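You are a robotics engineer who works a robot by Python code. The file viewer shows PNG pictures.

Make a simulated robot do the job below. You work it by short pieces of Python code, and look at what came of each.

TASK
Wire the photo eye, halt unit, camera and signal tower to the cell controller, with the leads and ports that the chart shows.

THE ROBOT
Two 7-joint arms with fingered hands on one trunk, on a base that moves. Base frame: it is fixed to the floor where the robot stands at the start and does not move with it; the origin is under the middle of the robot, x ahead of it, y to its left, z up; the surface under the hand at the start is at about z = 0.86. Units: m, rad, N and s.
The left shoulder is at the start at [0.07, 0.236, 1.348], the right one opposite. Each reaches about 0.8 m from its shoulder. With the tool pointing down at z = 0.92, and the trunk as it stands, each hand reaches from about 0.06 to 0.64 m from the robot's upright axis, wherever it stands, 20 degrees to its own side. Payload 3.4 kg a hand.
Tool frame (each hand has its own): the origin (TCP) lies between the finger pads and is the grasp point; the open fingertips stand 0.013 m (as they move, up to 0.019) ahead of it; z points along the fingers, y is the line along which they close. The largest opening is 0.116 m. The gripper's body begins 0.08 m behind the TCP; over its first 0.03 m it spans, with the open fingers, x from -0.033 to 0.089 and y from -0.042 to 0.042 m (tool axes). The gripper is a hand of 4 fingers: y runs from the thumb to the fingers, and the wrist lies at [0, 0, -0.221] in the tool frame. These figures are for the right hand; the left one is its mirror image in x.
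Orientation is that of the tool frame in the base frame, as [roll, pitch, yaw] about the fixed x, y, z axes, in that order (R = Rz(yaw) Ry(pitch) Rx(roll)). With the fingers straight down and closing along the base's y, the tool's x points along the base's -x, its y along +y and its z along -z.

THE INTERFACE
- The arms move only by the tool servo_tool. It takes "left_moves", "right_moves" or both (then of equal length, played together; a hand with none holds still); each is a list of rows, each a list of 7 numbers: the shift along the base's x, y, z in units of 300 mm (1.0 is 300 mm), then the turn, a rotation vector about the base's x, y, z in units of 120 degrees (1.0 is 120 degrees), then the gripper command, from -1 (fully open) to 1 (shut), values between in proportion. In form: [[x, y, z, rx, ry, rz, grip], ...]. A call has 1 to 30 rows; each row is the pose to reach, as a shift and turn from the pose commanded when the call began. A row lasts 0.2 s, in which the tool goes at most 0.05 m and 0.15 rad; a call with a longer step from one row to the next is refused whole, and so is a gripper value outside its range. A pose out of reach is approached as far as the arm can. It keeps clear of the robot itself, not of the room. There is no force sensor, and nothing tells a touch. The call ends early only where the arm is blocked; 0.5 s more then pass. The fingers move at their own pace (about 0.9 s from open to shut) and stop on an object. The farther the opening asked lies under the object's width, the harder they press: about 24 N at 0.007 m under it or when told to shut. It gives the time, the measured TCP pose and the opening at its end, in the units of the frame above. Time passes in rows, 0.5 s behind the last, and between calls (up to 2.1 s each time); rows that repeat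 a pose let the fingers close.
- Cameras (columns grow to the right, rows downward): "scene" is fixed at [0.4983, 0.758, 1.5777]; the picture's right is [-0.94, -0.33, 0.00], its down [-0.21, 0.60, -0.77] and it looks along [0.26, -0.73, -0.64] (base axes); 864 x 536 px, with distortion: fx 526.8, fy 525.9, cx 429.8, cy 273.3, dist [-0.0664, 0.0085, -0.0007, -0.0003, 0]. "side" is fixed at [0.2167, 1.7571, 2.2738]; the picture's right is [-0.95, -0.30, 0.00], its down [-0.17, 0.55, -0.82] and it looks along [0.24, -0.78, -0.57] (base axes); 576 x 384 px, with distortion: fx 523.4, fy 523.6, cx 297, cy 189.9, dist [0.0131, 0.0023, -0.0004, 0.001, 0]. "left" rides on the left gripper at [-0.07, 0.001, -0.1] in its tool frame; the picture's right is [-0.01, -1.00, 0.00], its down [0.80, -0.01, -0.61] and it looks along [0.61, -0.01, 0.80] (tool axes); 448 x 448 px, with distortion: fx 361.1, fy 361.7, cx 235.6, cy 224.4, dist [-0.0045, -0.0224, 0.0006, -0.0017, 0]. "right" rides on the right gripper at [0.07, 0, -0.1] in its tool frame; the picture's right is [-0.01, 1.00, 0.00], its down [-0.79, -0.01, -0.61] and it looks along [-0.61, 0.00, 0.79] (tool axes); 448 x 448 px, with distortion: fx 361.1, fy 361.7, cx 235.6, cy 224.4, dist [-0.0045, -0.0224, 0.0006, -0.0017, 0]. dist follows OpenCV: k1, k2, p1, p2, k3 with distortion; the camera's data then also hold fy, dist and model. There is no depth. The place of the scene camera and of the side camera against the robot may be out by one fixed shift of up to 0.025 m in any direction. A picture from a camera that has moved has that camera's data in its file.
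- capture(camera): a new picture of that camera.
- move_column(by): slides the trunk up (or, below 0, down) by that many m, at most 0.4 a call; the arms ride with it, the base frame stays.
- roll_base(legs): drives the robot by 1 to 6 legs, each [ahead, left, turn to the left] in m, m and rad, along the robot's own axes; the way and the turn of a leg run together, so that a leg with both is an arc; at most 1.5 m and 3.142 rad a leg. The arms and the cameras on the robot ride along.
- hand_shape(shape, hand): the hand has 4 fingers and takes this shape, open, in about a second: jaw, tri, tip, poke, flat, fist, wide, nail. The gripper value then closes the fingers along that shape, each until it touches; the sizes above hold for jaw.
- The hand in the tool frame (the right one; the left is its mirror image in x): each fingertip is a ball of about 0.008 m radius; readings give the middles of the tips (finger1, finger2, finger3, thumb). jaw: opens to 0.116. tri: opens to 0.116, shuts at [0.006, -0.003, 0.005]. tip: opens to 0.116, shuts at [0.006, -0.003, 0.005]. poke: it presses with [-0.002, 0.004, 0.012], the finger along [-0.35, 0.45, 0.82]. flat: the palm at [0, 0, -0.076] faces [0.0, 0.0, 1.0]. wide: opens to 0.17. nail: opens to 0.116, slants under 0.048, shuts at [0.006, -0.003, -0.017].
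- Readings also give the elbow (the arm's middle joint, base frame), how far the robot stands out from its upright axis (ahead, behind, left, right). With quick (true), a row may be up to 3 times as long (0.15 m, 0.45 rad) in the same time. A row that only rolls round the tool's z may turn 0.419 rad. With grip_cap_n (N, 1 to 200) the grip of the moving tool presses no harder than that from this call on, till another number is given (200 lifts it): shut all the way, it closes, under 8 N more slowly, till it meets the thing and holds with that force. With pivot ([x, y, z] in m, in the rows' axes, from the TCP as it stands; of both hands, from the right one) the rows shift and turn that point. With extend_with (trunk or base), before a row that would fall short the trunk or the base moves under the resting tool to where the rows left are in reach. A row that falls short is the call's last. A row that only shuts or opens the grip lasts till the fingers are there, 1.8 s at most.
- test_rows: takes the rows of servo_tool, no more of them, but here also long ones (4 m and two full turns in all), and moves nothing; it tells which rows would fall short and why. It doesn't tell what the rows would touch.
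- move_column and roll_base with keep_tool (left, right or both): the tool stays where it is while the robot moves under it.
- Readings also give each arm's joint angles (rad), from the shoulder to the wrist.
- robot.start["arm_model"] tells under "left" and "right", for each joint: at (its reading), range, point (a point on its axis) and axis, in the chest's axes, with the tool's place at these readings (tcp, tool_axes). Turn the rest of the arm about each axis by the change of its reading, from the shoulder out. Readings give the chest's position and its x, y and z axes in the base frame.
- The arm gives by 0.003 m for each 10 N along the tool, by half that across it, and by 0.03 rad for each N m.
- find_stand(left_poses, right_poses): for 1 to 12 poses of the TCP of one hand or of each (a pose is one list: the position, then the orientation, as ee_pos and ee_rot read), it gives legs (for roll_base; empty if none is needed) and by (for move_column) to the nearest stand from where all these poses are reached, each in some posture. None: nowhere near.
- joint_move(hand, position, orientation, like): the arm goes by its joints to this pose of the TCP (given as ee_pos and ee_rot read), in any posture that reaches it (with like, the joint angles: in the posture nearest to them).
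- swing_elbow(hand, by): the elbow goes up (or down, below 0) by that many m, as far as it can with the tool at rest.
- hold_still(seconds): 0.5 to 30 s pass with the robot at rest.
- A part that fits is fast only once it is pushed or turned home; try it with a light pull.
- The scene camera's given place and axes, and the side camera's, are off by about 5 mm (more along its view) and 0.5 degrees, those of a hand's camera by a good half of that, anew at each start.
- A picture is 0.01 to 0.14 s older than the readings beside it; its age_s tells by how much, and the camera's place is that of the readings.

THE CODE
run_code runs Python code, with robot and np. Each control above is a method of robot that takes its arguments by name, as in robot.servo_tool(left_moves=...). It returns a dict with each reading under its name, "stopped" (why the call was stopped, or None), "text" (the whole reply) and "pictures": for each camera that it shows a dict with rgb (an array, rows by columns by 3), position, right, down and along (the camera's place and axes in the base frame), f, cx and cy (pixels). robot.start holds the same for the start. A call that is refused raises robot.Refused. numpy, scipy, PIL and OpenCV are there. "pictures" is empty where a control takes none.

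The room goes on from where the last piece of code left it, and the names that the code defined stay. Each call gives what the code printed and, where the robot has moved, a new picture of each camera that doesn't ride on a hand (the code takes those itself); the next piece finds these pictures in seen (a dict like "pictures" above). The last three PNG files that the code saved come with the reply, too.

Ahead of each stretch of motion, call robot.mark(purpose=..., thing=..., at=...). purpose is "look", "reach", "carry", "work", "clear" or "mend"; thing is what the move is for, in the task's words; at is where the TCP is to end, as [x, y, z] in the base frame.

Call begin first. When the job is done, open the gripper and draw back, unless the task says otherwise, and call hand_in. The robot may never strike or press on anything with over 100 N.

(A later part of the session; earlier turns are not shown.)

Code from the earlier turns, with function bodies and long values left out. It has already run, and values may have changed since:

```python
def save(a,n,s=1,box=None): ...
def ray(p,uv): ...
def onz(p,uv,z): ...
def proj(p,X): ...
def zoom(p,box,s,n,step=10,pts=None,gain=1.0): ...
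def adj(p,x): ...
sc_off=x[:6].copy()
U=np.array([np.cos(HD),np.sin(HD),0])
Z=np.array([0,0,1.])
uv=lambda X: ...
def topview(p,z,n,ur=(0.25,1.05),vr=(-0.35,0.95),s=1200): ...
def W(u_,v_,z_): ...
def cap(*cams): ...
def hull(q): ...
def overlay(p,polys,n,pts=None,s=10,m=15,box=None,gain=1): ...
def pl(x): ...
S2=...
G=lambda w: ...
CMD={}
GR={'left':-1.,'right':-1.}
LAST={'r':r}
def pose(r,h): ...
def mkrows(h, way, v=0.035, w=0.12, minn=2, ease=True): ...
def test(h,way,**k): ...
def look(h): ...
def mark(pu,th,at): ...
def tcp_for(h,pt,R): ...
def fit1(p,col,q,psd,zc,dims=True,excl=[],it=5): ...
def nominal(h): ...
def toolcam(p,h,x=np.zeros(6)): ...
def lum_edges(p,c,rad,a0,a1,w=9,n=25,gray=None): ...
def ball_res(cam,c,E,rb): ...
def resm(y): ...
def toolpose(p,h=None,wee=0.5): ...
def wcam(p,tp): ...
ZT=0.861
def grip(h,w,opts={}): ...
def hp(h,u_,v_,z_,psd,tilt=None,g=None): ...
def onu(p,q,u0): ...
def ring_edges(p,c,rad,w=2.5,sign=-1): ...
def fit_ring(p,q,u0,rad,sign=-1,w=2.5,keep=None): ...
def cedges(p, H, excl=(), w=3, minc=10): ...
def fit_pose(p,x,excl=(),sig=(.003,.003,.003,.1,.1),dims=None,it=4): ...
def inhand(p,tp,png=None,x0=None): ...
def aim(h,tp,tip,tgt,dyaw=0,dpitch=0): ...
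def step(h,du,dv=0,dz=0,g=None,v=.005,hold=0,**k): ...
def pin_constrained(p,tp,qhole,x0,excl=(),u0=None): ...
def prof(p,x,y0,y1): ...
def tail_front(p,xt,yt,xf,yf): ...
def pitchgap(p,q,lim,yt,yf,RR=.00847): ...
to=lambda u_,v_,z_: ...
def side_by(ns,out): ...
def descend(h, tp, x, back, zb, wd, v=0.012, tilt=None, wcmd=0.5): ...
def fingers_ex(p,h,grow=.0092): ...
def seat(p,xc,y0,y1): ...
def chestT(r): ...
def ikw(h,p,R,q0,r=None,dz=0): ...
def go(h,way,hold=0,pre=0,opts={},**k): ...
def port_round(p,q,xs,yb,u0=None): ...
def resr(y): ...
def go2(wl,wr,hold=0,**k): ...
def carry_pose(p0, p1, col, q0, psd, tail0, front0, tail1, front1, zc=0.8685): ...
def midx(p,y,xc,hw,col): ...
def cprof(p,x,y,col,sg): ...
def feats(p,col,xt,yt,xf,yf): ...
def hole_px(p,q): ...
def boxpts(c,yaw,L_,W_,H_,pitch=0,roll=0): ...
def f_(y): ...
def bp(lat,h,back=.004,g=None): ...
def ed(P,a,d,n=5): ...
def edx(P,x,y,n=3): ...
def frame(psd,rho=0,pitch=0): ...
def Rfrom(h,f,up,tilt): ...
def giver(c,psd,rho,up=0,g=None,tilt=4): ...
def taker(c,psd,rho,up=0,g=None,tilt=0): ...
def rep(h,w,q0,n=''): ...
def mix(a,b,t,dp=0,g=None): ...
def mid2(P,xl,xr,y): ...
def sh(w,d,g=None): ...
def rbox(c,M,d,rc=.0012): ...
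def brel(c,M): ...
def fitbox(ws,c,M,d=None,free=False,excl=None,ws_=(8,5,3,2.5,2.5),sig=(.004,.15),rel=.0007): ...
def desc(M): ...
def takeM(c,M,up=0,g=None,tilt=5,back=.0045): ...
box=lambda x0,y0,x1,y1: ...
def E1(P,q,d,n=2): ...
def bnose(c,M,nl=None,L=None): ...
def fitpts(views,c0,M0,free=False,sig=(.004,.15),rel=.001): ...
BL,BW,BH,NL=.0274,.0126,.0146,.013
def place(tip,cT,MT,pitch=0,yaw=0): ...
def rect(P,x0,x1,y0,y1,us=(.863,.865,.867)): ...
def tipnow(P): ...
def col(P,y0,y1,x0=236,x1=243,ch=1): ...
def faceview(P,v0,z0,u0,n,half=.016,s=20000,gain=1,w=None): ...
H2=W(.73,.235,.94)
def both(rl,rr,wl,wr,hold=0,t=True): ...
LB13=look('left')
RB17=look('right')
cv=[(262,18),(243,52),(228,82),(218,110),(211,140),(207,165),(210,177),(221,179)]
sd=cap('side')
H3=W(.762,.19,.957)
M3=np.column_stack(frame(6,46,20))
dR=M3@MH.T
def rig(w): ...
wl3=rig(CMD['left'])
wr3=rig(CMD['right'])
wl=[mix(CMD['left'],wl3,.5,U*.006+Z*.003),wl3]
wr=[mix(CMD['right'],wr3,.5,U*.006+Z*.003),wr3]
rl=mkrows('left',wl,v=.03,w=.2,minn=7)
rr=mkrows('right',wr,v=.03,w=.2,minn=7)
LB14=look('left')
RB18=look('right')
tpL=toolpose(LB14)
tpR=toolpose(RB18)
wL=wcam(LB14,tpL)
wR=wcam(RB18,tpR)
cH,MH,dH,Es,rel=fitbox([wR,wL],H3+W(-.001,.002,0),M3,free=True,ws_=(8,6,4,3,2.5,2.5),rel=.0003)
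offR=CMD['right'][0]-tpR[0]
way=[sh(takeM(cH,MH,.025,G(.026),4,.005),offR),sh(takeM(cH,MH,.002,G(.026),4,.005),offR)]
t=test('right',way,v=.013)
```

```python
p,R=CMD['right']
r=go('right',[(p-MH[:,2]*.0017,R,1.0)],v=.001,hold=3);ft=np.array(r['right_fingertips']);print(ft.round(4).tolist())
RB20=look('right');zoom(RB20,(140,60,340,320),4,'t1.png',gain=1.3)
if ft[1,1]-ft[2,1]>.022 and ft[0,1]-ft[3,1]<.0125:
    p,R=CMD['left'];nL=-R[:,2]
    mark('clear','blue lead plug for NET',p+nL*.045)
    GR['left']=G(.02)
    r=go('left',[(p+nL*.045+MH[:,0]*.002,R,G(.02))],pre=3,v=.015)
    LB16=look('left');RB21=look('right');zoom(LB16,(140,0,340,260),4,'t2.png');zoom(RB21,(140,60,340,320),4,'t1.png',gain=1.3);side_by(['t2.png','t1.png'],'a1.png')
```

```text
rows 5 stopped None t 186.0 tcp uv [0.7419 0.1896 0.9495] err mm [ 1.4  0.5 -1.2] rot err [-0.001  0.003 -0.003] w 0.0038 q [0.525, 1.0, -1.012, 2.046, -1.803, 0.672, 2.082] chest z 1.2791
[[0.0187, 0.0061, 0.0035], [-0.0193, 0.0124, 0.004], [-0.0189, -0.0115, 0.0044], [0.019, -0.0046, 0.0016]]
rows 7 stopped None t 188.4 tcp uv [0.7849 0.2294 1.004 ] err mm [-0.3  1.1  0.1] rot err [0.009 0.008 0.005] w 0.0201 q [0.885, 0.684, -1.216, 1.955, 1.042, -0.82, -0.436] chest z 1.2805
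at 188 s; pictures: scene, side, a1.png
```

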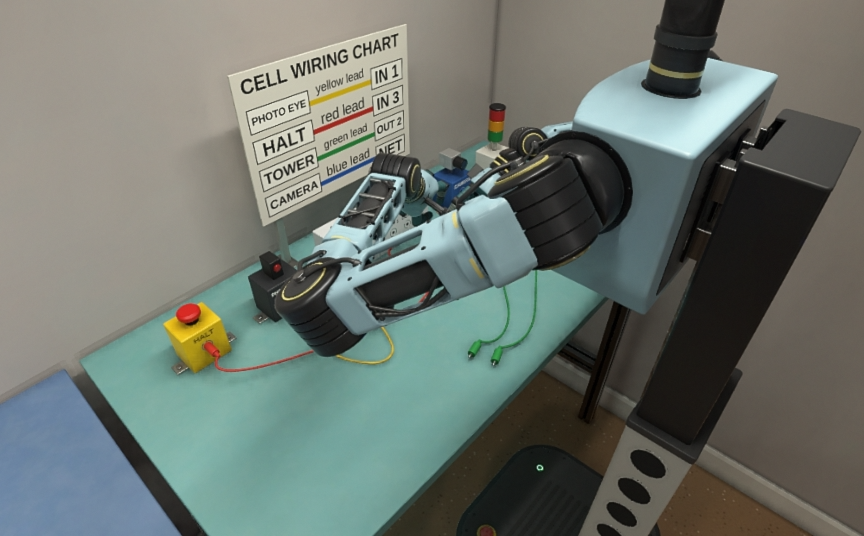

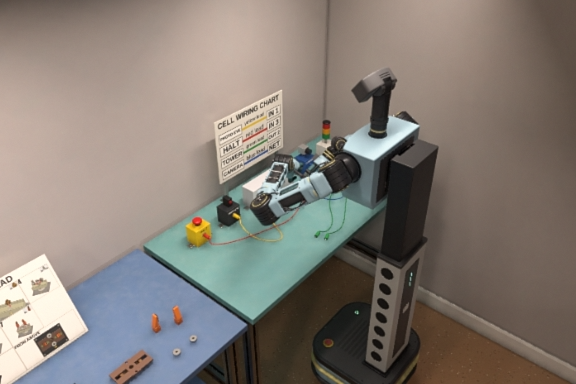

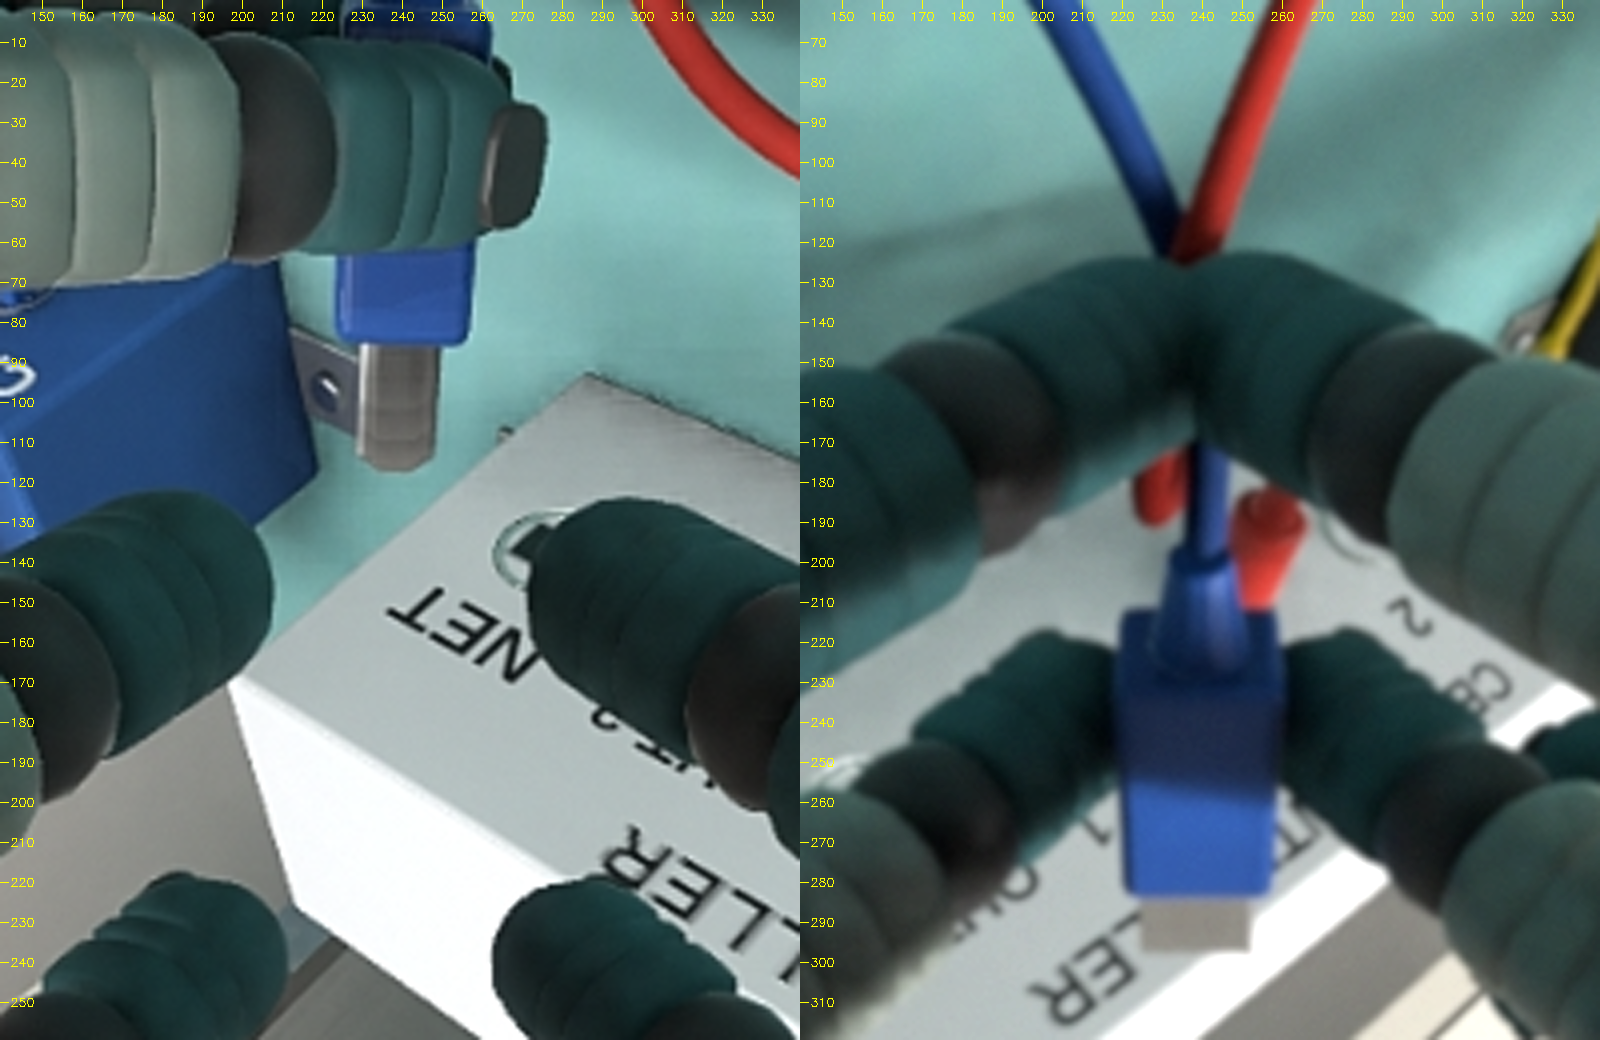

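```python
def row(P,y,x0,x1,fn):
    g=P['rgb'][y-1:y+2,x0:x1].astype(float).mean(0);print(y,' '.join('%d:%d'%(x0+i,fn(a)) for i,a in enumerate(g)))
zoom(LB16,(210,0,280,125),8,'t1.png',gain=1.4);zoom(RB21,(205,190,275,315),8,'t2.png',gain=1.4);side_by(['t1.png','t2.png'],'a1.png')
```

```text
at 188 s; pictures: a1.png
```

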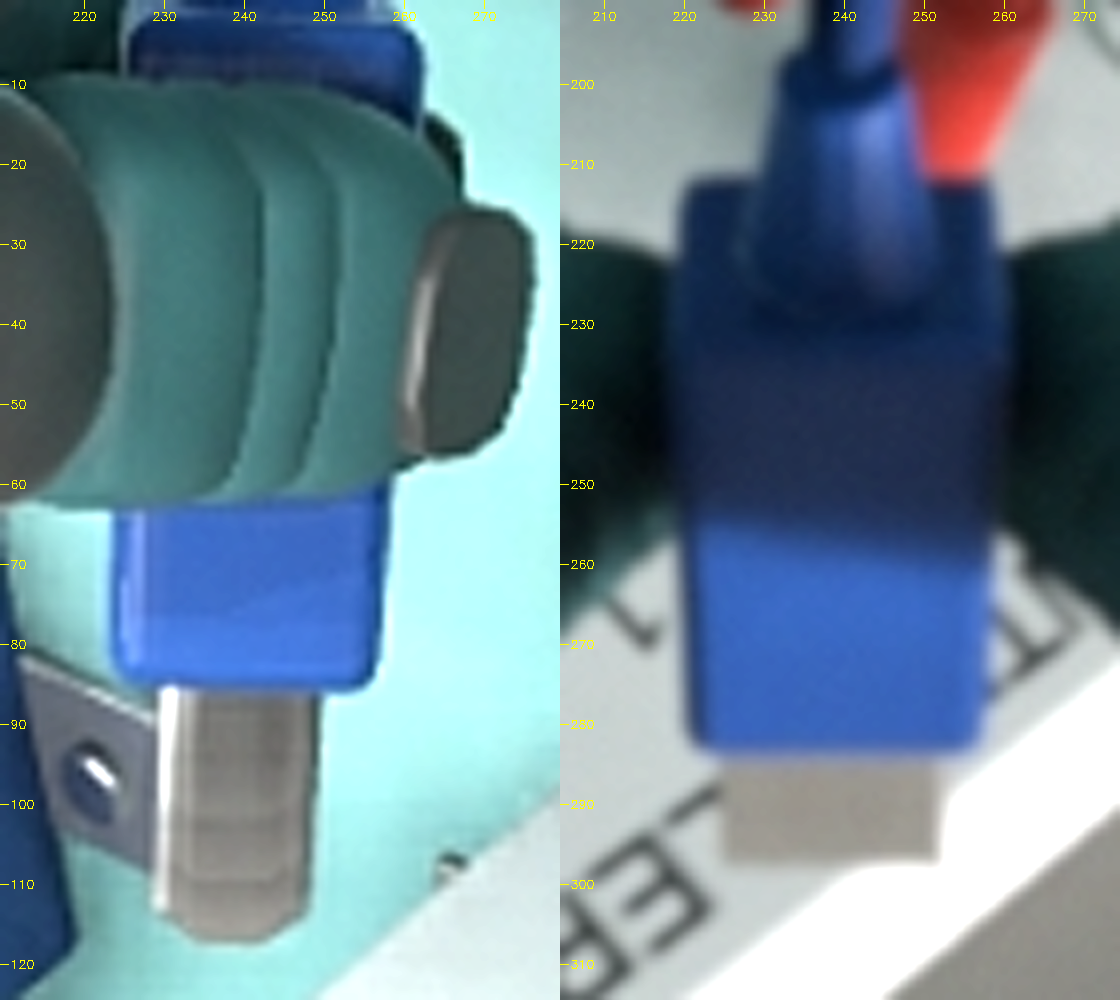

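```python
tpR=toolpose(RB21);wR=wcam(RB21,tpR);tpL=toolpose(LB16);wL=wcam(LB16,tpL)
ptsR_b=[E1(RB21,q,(1,0)) for q in((219.5,264),(220.3,278),(258.4,264),(257.5,278))]+[E1(RB21,(x,283.5),(0,1)) for x in(230,240,250)]+[E1(RB21,(x,212),(0,1)) for x in(224,254)]
ptsR_n=[np.array(q) for q in((224.4,290),(224.6,294),(252.5,290),(252.2,294))]+[E1(RB21,(x,297.3),(0,1)) for x in(230,238,249)]
ptsL_b=[np.array(q) for q in((225.0,7),(262.3,8),(223.4,66),(258.2,66),(223.3,78),(257.2,78))]+[E1(LB16,(x,85.4),(0,1)) for x in(234,240,246)]
ptsL_n=[np.array(q) for q in((229.2,90),(249.6,90),(228.6,108),(248.5,108))]+[E1(LB16,(238,117.2),(0,1))]
cI,MI,dI,nI=fitpts([(wR,ptsR_b,ptsR_n),(wL,ptsL_b,ptsL_n)],cH,MH,False)
cT=tpR[1].T@(cI-tpR[0]);MT=tpR[1].T@MI;print('in tool',(cT*1e3).round(1),MT.round(3))
def rep(h,w,q0,n='',dz=0):
    c_,Rc_=chestT(LAST['r']);q,e,ea,el=ikw(h,w[0],w[1],q0,dz=dz);print(n,h,q.round(2),round(e,4),round(ea,3),'elbow',uv(c_+Rc_@el+Z*dz));return q
ql=LAST['r']['left_joint angles'];qr=LAST['r']['right_joint angles']
for dz in(0,.08):
    print('dz',dz)
    q=rep('left',hp('left',.4995,.364,.869,102),ql,'g2',dz);rep('left',hp('left',.539,.373,.869,102),ql,'g1',dz);rep('left',hp('left',.85,.208,.905,0),ql,'OUT2',dz)
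    q=rep('right',hp('right',.4995,.364,.869,102),[.9,.7,-1.3,1.9,-2.1,1.6,2.1],'g2',dz);rep('right',hp('right',.539,.373,.869,102),q,'g1',dz);rep('right',hp('right',.85,.208,.905,0),[.9,.7,-1.3,1.9,-2.1,1.6,2.1],'OUT2',dz);rep('right',hp('right',.85,-.157,.905,0),[.9,.7,-1.3,1.9,-2.1,1.6,2.1],'TOWER',dz)
```

```text
c [0.7623 0.1927 0.9575] (np.float64(4.5), np.float64(19.4), np.float64(45.5)) dims [27.4 12.6 14.6] 13.0 rel [ 0.32  0.15 -0.38] res [ 0.3  0.1  0.2  0.1  0.  -0.1 -0.  -0.   0.1 -0.2 -0.3 -0.2 -0.3  0.   0.4 -0.2  0.  -0.   0.3  0.3  0.3  0.3  0.2  0.1 -0.  -0.5 -0.4 -0.2 -0.3
 -0.3]
in tool [-22.4   0.8   2.6] [[-0.998  0.067 -0.021]
 [-0.021  0.004  1.   ]
 [ 0.067  0.998 -0.003]]
dz 0
g2 left [ 0.08  0.71 -1.16  2.44  0.36 -1.72  1.52] 0.0 0.001 elbow [0.4136 0.6508 1.0574]
g1 left [ 0.22  0.74 -1.13  2.37  0.51 -1.67  1.5 ] 0.0 0.001 elbow [0.444  0.6582 1.0692]
OUT2 left [ 1.17 -0.18 -1.34  0.69  1.14 -1.49 -0.72] 0.0001 0.002 elbow [0.6299 0.417  1.1826]
g2 right [ 0.87 -0.07 -1.77  1.81 -2.27  1.68  1.73] 0.0 0.0 elbow [0.5899 0.0695 1.1014]
g1 right [ 0.91 -0.08 -1.72  1.71 -2.23  1.65  1.63] 0.0 0.0 elbow [0.5974 0.0709 1.1106]
OUT2 right [ 1.05  0.2  -1.22  1.13 -2.08  1.6   2.42] 0.0 0.001 elbow [ 0.6291 -0.0046  1.1526]
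TOWER right [ 0.97  0.93 -1.09  1.16 -1.87  1.49  1.74] 0.0 0.001 elbow [ 0.5479 -0.1818  1.1872]
dz 0.08
g2 left [-0.01  0.68 -1.15  2.18  0.25 -1.48  1.44] 0.0 0.001 elbow [0.3924 0.644  1.131 ]
g1 left [ 0.1   0.69 -1.13  2.13  0.38 -1.46  1.4 ] 0.0 0.001 elbow [0.4188 0.647  1.1356]
OUT2 left [ 1.08 -0.35 -1.42  0.3   1.16 -1.24 -0.89] 0.0019 0.04 elbow [0.6047 0.3734 1.2474]
g2 right [ 0.75 -0.07 -1.86  1.59 -2.4   1.51  1.64] 0.0 0.0 elbow [0.5647 0.069  1.1563]
g1 right [ 0.78 -0.09 -1.81  1.49 -2.35  1.48  1.54] 0.0 0.0 elbow [0.5726 0.0748 1.1649]
OUT2 right [ 0.97  0.1  -1.27  0.88 -2.13  1.41  2.32] 0.0001 0.001 elbow [0.618  0.0224 1.2114]
TOWER right [ 0.89  0.79 -1.12  0.92 -1.9   1.32  1.65] 0.0 0.001 elbow [ 0.5606 -0.1535  1.2376]
at 188 s; pictures: none, as the robot has not moved
```

```python
wC=place(W(.848,.1646,.9056),cT,MT)
wr=[mix(CMD['right'],wC,.5,Z*.008-U*.008),mix(CMD['right'],wC,.92,Z*.003-U*.004),wC]
pk=hp('left',.67,.60,1.03,-10,g=G(.024))
wl=[mix(CMD['left'],pk,.3,Z*.015),pk]
mark('carry','blue lead plug to NET',wC[0])
rl=mkrows('left',wl,v=.035,w=.12);rr=mkrows('right',wr,v=.02,w=.09);print(len(rl),len(rr))
rr=[[0,0,0,0,0,0,GR['right']]]*2+rr
r=both(rl,rr,pk,wC,hold=1)
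RB22=look('right');save(RB22['rgb'],'a_right.png',2);zoom(RB22,(185,190,295,370),5,'a1.png',gain=1.4)
```

```text
14 12
every row is in reach
left fingertips at the last pose, as now bent (base frame): [[0.806, 0.309, 1.033], [0.838, 0.289, 1.031], [0.856, 0.318, 1.031], [0.825, 
left 15 None [0.6525 0.604  1.0382] [0.8 0.8 2.1] [0.991, 1.578, -1.068, 2.255, 1.559, -1.571, -1.07] 0.0239
right 15 None [0.8003 0.1617 0.9052] [ 1.5 -1.7 -1.5] [0.937, 0.482, -1.227, 1.58, -2.18, 1.55, 2.546] 0.0038
at 193 s; pictures: scene, side, a_right.png, a1.png
```

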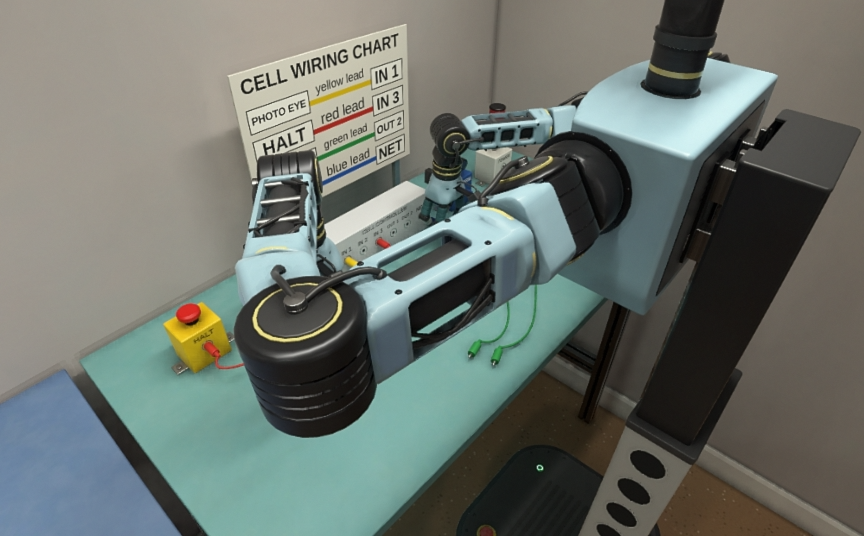

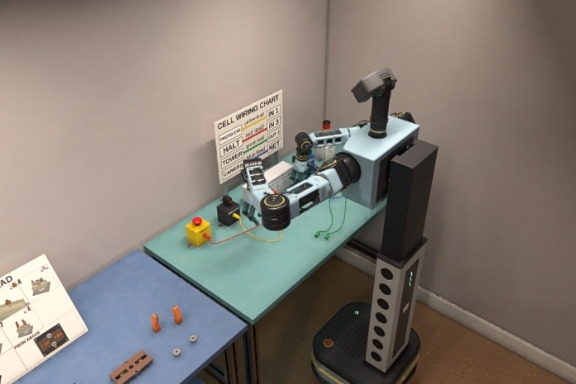

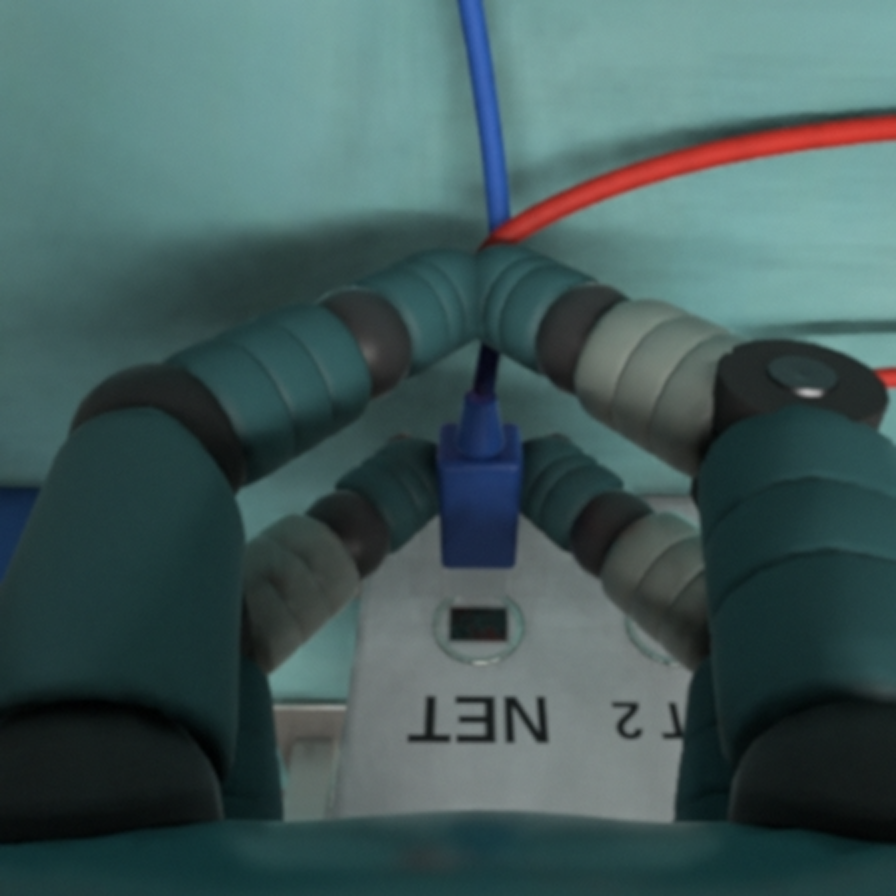

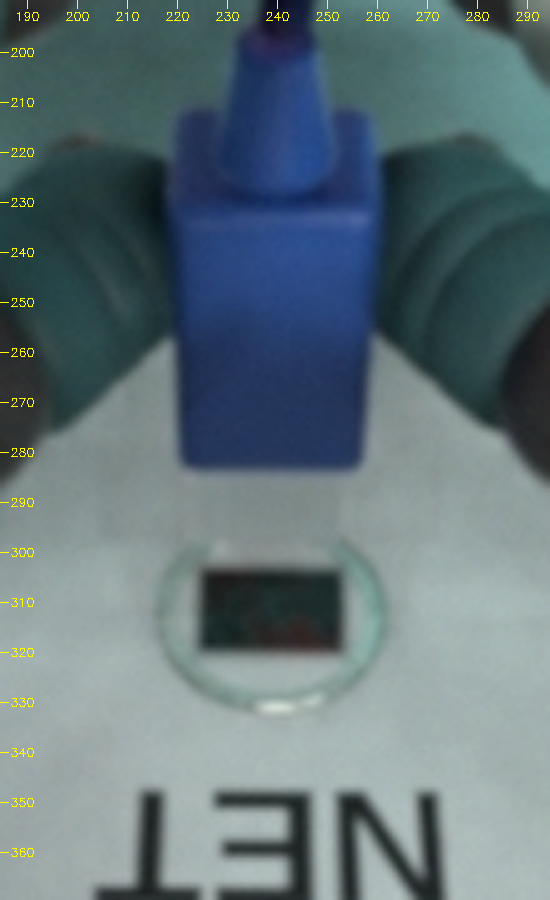

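```python
w=rect(RB22,225,253.3,303.5,320);tp,c,M,tip=tipnow(RB22)
print([uv(onz(w,ed(RB22,q,(0,1),4),ZT)) for q in((330,248),(340,248),(10,244))])
overlay(w,[hull(proj(w,rbox(c,M,[BL,BW,BH]))),hull(proj(w,bnose(c,M)))],'a1.png',None,s=7,box=[205,200,280,345],gain=1.5)
```

```text
[224.6  311.75] [253.1  311.75] [array([230.15, 303.5 ]), array([248.15, 303.6 ])] [array([230.15, 319.8 ]), array([248.15, 320.  ])]
0.863 v 0.164 w 0.013 z 0.9042 h 0.0089
0.865 v 0.1641 w 0.0132 z 0.9028 h 0.009
0.867 v 0.1641 w 0.0134 z 0.9014 h 0.0091
tip [0.849  0.1635 0.9045] (np.float64(0.1), np.float64(-0.1), np.float64(89.7))
[array([0.8632, 0.2146, 0.861 ]), array([0.8651, 0.2205, 0.861 ]), array([0.8626, 0.0399, 0.861 ])]
at 193 s; pictures: a1.png
```

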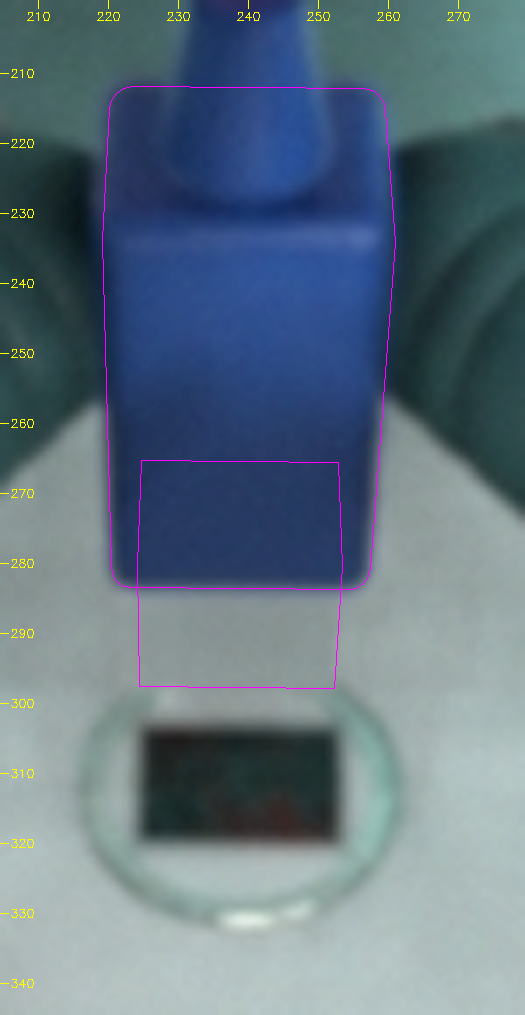

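```python
wv=aim('right',tp,tip,W(.861,.1641,.9041),0,0)
mark('work','blue lead plug into NET',wv[0]+U*.0155)
r=go('right',[wv],v=.005,hold=1)
RB23=look('right');tp,c,M,tip=tipnow(RB23)
zoom(RB23,(200,200,280,335),7,'a1.png',gain=1.5);col(RB23,280,325)
row(RB23,301,215,265,lambda a:a[1]);row(RB23,290,215,265,lambda a:a[1])
```

```text
rows 4 stopped None t 193.8 tcp uv [0.8113 0.1636 0.904 ] err mm [ 0.5 -0.4 -2.4] rot err [ 0.006 -0.001  0.003] w 0.0038 q [0.951, 0.457, -1.223, 1.522, -2.175, 1.541, 2.517] chest z 1.28
tip [0.8605 0.1646 0.9029] (np.float64(0.2), np.float64(-0.1), np.float64(89.7))
280:36 281:36 282:38 283:51 284:69 285:81 286:85 287:85 288:85 289:84 290:83 291:83 292:81 293:79 294:76 295:74 296:71 297:65 298:51 299:31 300:16 301:11 302:12 303:11 304:11 305:16 306:33 307:48 308:57 309:63 310:68 311:71 312:75 313:77 314:79 315:83 316:94 317:108 318:104 319:90 320:82 321:83 322:86 323:89 324:90
301 215:94 216:94 217:88 218:80 219:74 220:68 221:59 222:42 223:24 224:17 225:18 226:20 227:20 228:19 229:18 230:19 231:19 232:19 233:18 234:16 235:13 236:13 237:12 238:12 239:12 240:14 241:13 242:13 243:15 244:17 245:19 246:19 247:19 248:20 249:20 250:20 251:26 252:43 253:61 254:71 255:77 256:83 257:92 258:99 259:101 260:95 261:88 262:87 263:88 264:91
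290 215:79 216:81 217:85 218:85 219:82 220:72 221:58 222:47 223:44 224:58 225:75 226:83 227:85 228:85 229:84 230:84 231:84 232:85 233:82 234:82 235:83 236:83 237:84 238:83 239:84 240:84 241:84 242:83 243:84 244:84 245:84 246:84 247:85 248:86 249:87 250:87 251:87 252:85 253:82 254:79 255:81 256:81 257:77 258:78 259:85 260:90 261:94 262:96 263:95 264:96
at 194 s; pictures: scene, side, a1.png
```

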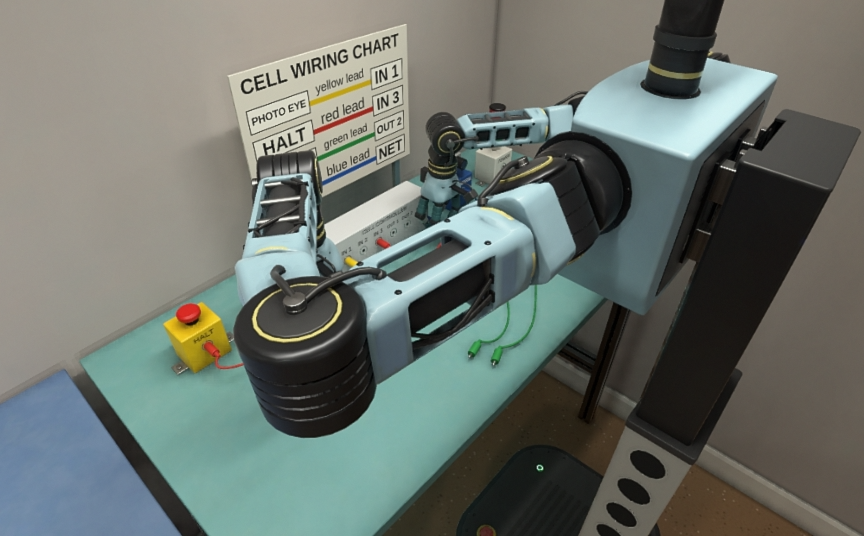

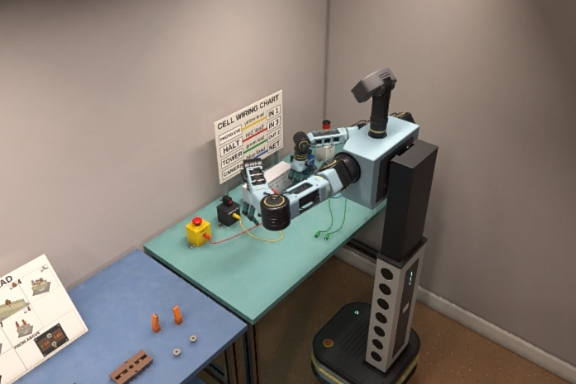

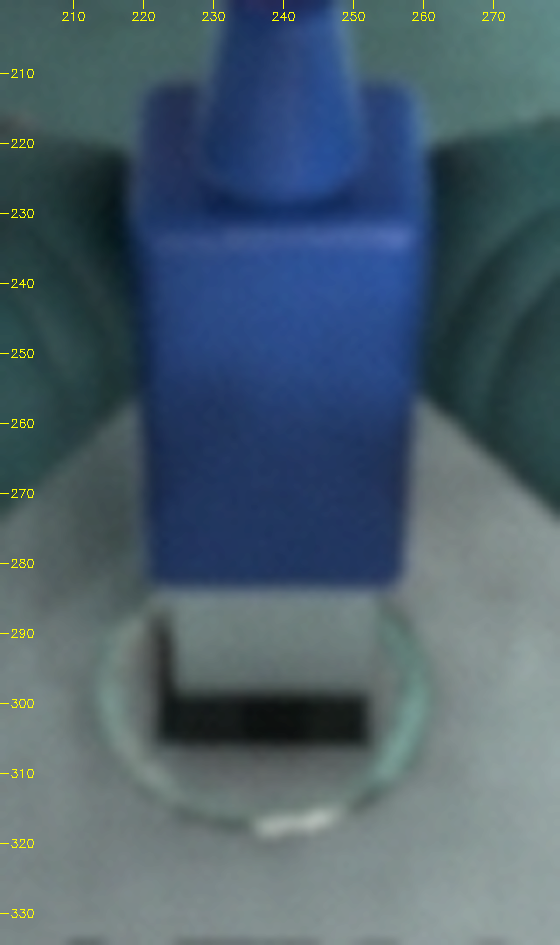

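```python
p,R=CMD['right']
r=go('right',[(p+W(.0015,-.00065,.001),R,None),(p+W(.009,-.00065,.0011),R,None)],v=.002)
RB24=look('right');tp,c,M,tip=tipnow(RB24)
zoom(RB24,(200,200,280,335),7,'a1.png',gain=1.7);col(RB24,278,325);col(RB24,226,240,230,250,2)
```

```text
rows 6 stopped None t 195.9 tcp uv [0.8206 0.1632 0.9064] err mm [ 0.8 -0.1 -1.1] rot err [0.004 0.001 0.003] w 0.0038 q [0.965, 0.442, -1.22, 1.48, -2.168, 1.538, 2.491] chest z 1.28
tip [0.8692 0.1643 0.9049] (np.float64(0.2), np.float64(-0.2), np.float64(89.8))
278:33 279:32 280:32 281:33 282:39 283:49 284:53 285:54 286:51 287:49 288:47 289:43 290:37 291:32 292:33 293:35 294:37 295:37 296:38 297:41 298:46 299:57 300:69 301:75 302:71 303:62 304:57 305:56 306:58 307:61 308:63 309:65 310:66 311:66 312:66 313:67 314:67 315:68 316:68 317:70 318:67 319:57 320:38 321:22 322:31 323:50 324:65
226:82 227:77 228:70 229:66 230:68 231:76 232:86 233:95 234:99 235:97 236:95 237:94 238:95 239:96
at 196 s; pictures: scene, side, a1.png
```

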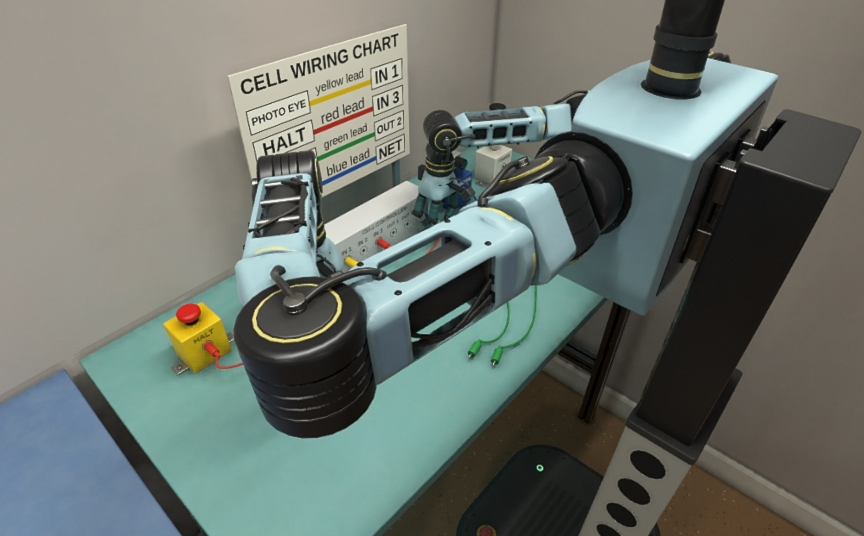

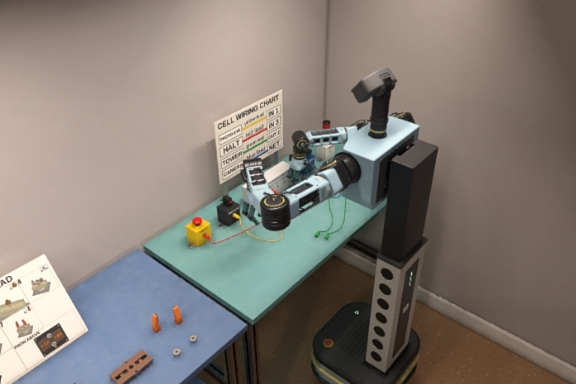

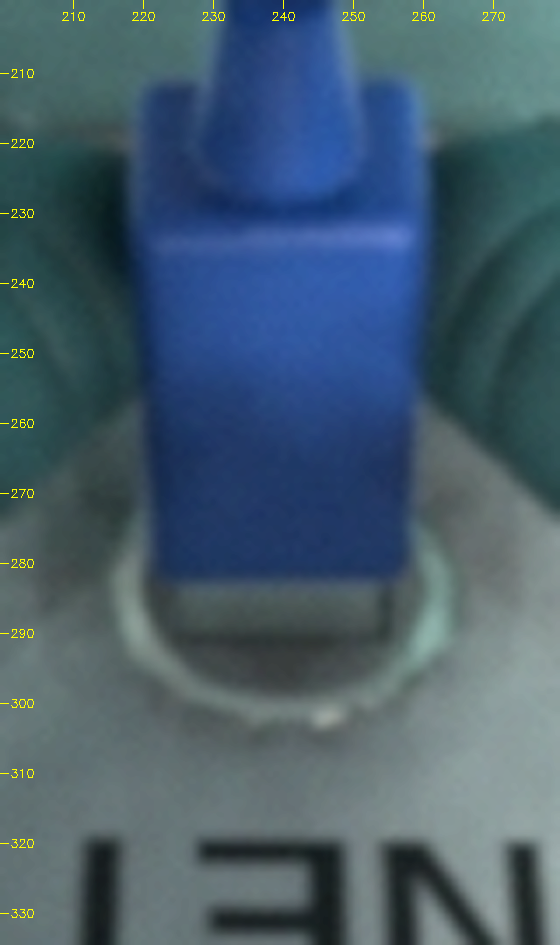

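```python
p,R=CMD['right']
r=go('right',[(p+W(.004,.0002,-.0005),R,None),(p+W(.012,.0002,-.0005),R,None)],v=.002,hold=1)
RB25=look('right');tp,c,M,tip=tipnow(RB25)
zoom(RB25,(200,200,280,335),7,'a1.png',gain=2.2);col(RB25,276,320);col(RB25,224,240,230,250,2);col(RB25,276,292,230,250,2)
```

```text
rows 8 stopped None t 197.8 tcp uv [0.8276 0.1627 0.9066] err mm [-4.2 -0.8 -0.4] rot err [0.005 0.006 0.004] w 0.0038 q [0.979, 0.414, -1.218, 1.419, -2.161, 1.531, 2.461] chest z 1.2812
tip [0.8766 0.1645 0.9051] (np.float64(0.2), np.float64(-0.4), np.float64(89.9))
276:22 277:22 278:21 279:19 280:18 281:19 282:22 283:23 284:23 285:23 286:28 287:36 288:44 289:45 290:44 291:39 292:34 293:32 294:35 295:38 296:41 297:43 298:44 299:45 300:47 301:49 302:51 303:52 304:53 305:53 306:50 307:40 308:26 309:17 310:26 311:41 312:50 313:54 314:55 315:54 316:50 317:38 318:24 319:17
224:75 225:69 226:63 227:61 228:67 229:75 230:85 231:94 232:97 233:95 234:92 235:93 236:93 237:94 238:94 239:94
276:43 277:41 278:38 279:36 280:33 281:31 282:29 283:28 284:27 285:29 286:37 287:46 288:51 289:48 290:43 291:40
at 198 s; pictures: scene, side, a1.png
```

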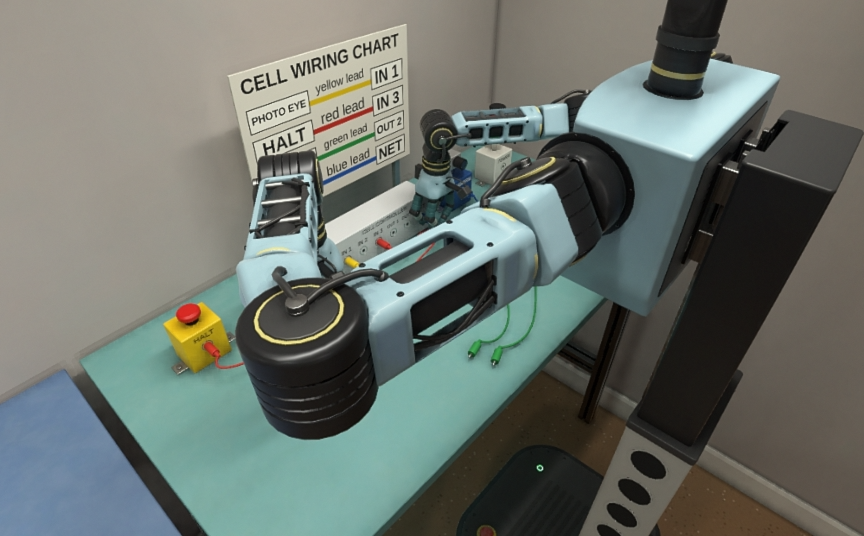

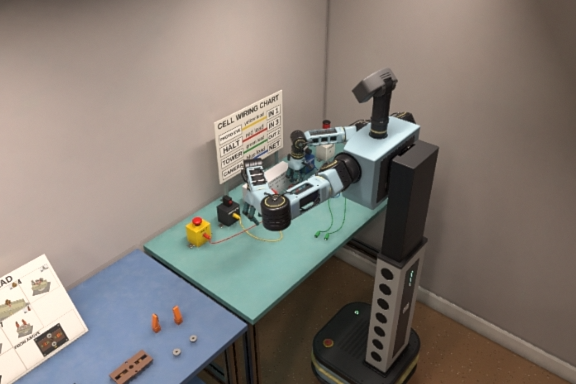

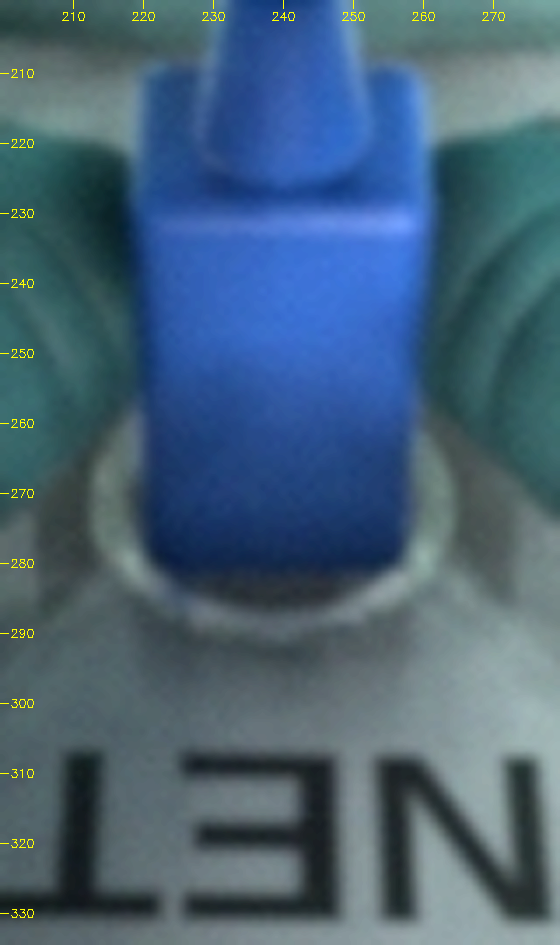

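```python
r=step('right',-.0078,0,0,v=.003,hold=1)
RB26=look('right');tp,c,M,tip=tipnow(RB26)
zoom(RB26,(200,200,280,335),7,'a1.png',gain=2.2);col(RB26,276,320);col(RB26,224,240,230,250,2)
```

```text
rows 4 stopped None t 198.7 tcp uv [0.826  0.1637 0.9063] err mm [ 2.   0.1 -0.7] rot err [ 0.003 -0.002  0.002] w 0.0038 q [0.97, 0.431, -1.218, 1.457, -2.169, 1.531, 2.48] chest z 1.2803
tip [0.8757 0.1647 0.9054] (np.float64(0.1), np.float64(0.0), np.float64(89.7))
276:24 277:22 278:22 279:20 280:19 281:18 282:18 283:22 284:26 285:26 286:26 287:26 288:30 289:37 290:43 291:51 292:56 293:51 294:43 295:39 296:41 297:43 298:45 299:47 300:48 301:49 302:50 303:52 304:54 305:54 306:56 307:56 308:52 309:41 310:24 311:19 312:34 313:51 314:58 315:59 316:60 317:59 318:54 319:40
224:82 225:82 226:80 227:76 228:70 229:66 230:67 231:74 232:82 233:91 234:96 235:97 236:94 237:92 238:92 239:93
at 199 s; pictures: scene, side, a1.png
```

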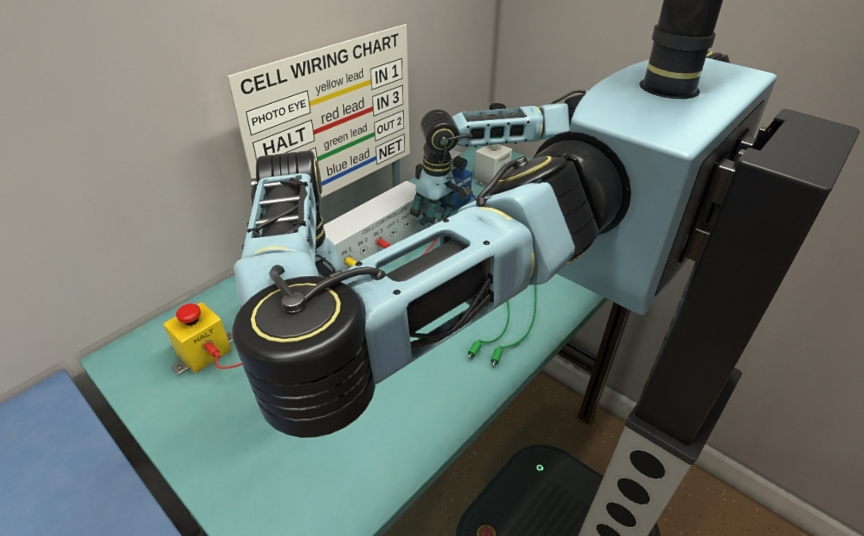

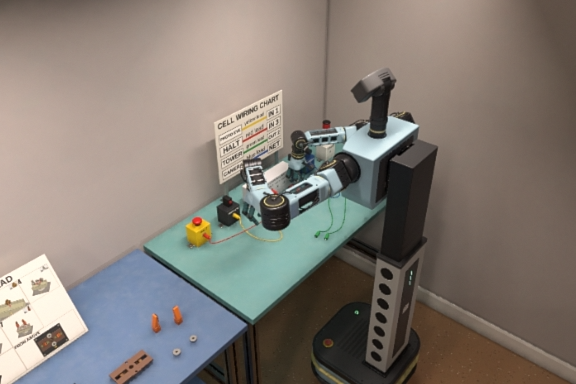

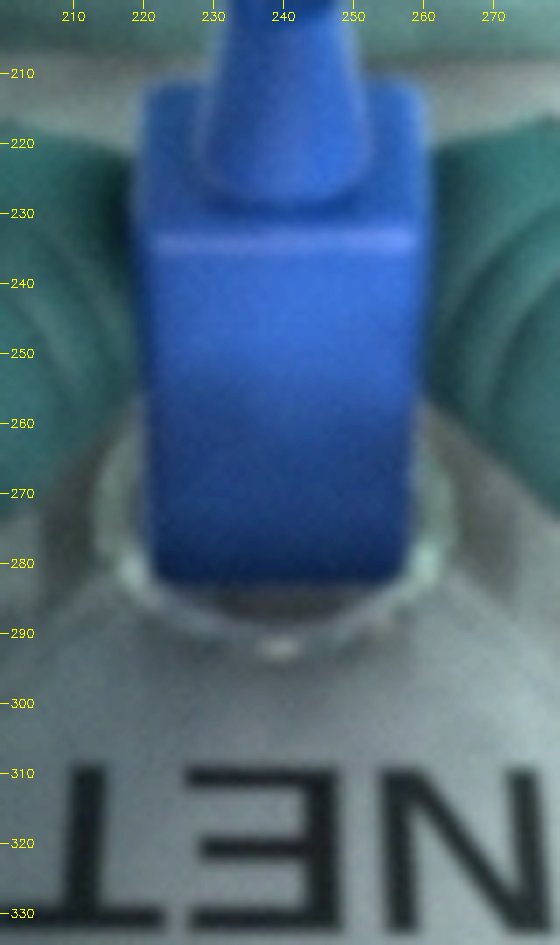

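```python
sd=cap('side');sc=cap('scene');zoom(sd,(280,150,400,250),8,'a2.png');zoom(sc,(420,190,640,390),5,'a1.png')
sa=adj(sc,sc_off)
for q in((474,349),(496,356)):print(uv(onz(sa,q,.8685)))
topview(adj(S2,np.zeros(6)),.863,'a3.png',(0.4,.95),(-.33,.55),1100)
```

```text
[0.5392 0.373  0.8685]
[0.5002 0.3602 0.8685]
at 199 s; pictures: a2.png, a1.png, a3.png
```

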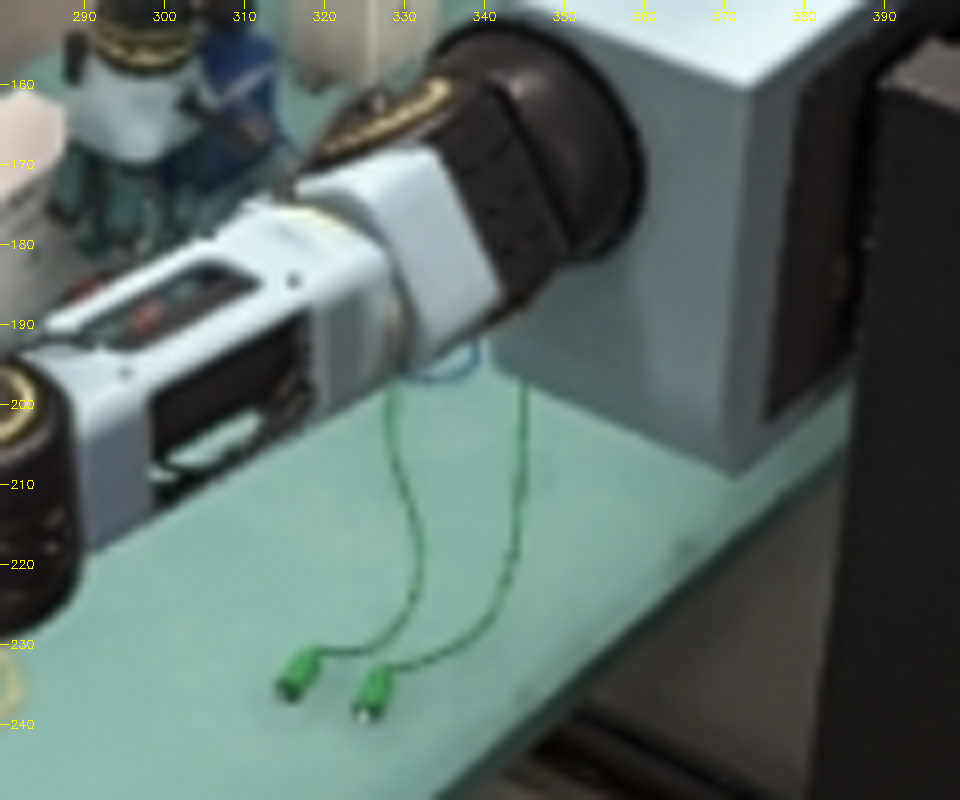

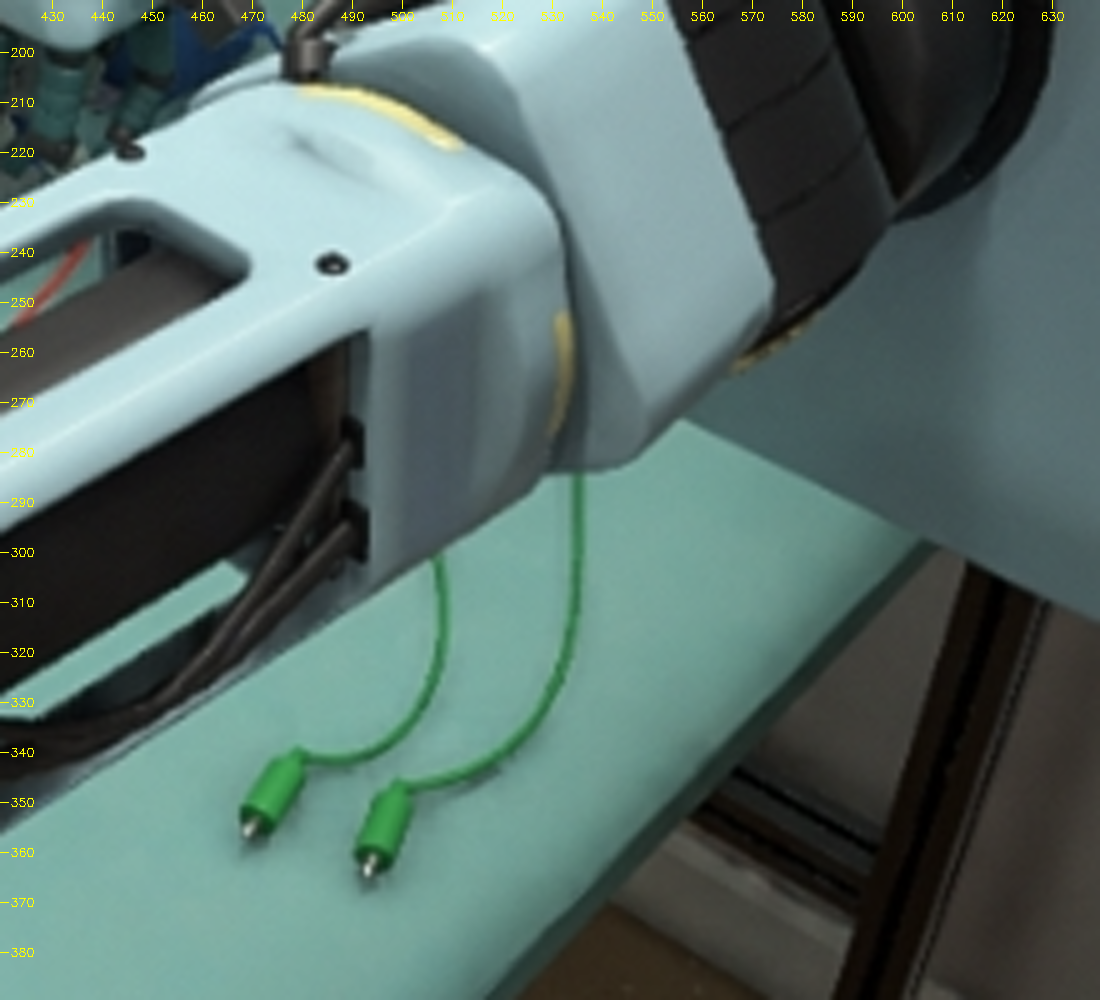

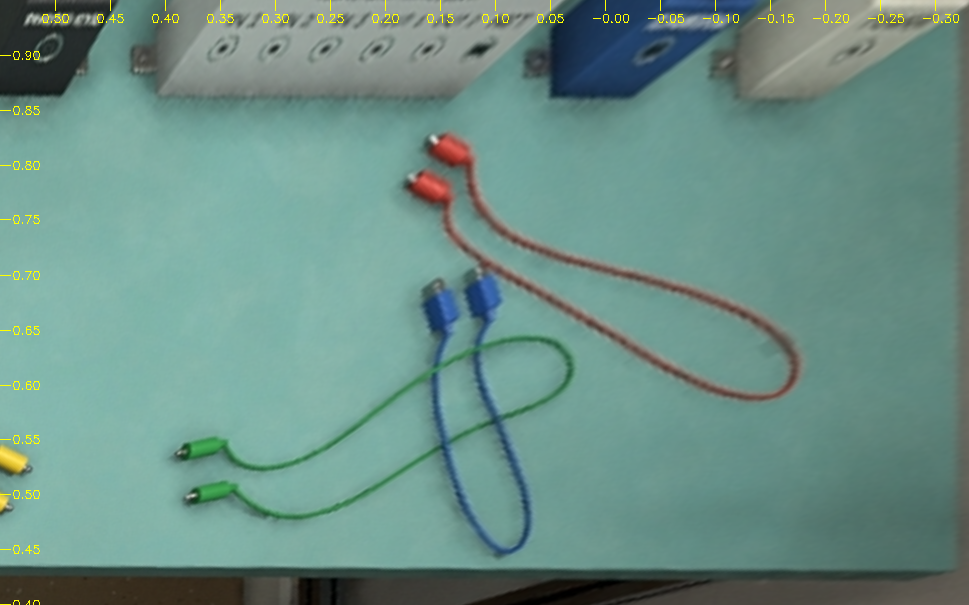

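```python
mark('clear','blue lead plug in NET',CMD['right'][0]+W(-.01,0,.025))
p,R=CMD['right'];hv=hp('right',.540,.371,.896,102,g=G(.021))
way=[(p+W(-.010,0,.027),R,G(.025)),mix((p,R),hv,.45,Z*.06,G(.022)),mix((p,R),hv,.93,Z*.03,G(.021)),hv]
t=robot.test_rows(right_moves=mkrows('right',way,v=.035,w=.13));print(len(mkrows('right',way,v=.035,w=.13)),t['text'])
if t['text'].startswith('every row'):
    grip('right',.025)
    mark('reach','green lead plug for TOWER',hv[0])
    r=go('right',way,v=.035,w=.13,hold=1)
    RG1=look('right');save(RG1['rgb'],'a_right.png',2)
```

```text
21 every row is in reach
right fingertips at the last pose, as now bent (base frame): [[0.629, 0.102, 0.899], [0.628, 0.14, 0.896], [0.651, 0.136, 0.896], [0.639, 0.1, 0.9]]
stopped None t 199.8 w 0.0245 [[0.0193, 0.0193, 0.0039], [-0.0186, 0.0214, 0.0049], [-0.0192, -0.0216, 0.0046], [0.019, -0.0199, 0.0054]]
rows 22 stopped None t 204.8 tcp uv [0.5463 0.3513 0.9022] err mm [ 2.4 -1.5  0.1] rot err [-0.004  0.     0.003] w 0.0208 q [1.007, -0.073, -1.719, 1.778, -2.136, 1.667, 1.681] chest z 1.2806
at 205 s; pictures: scene, side, a_right.png
```

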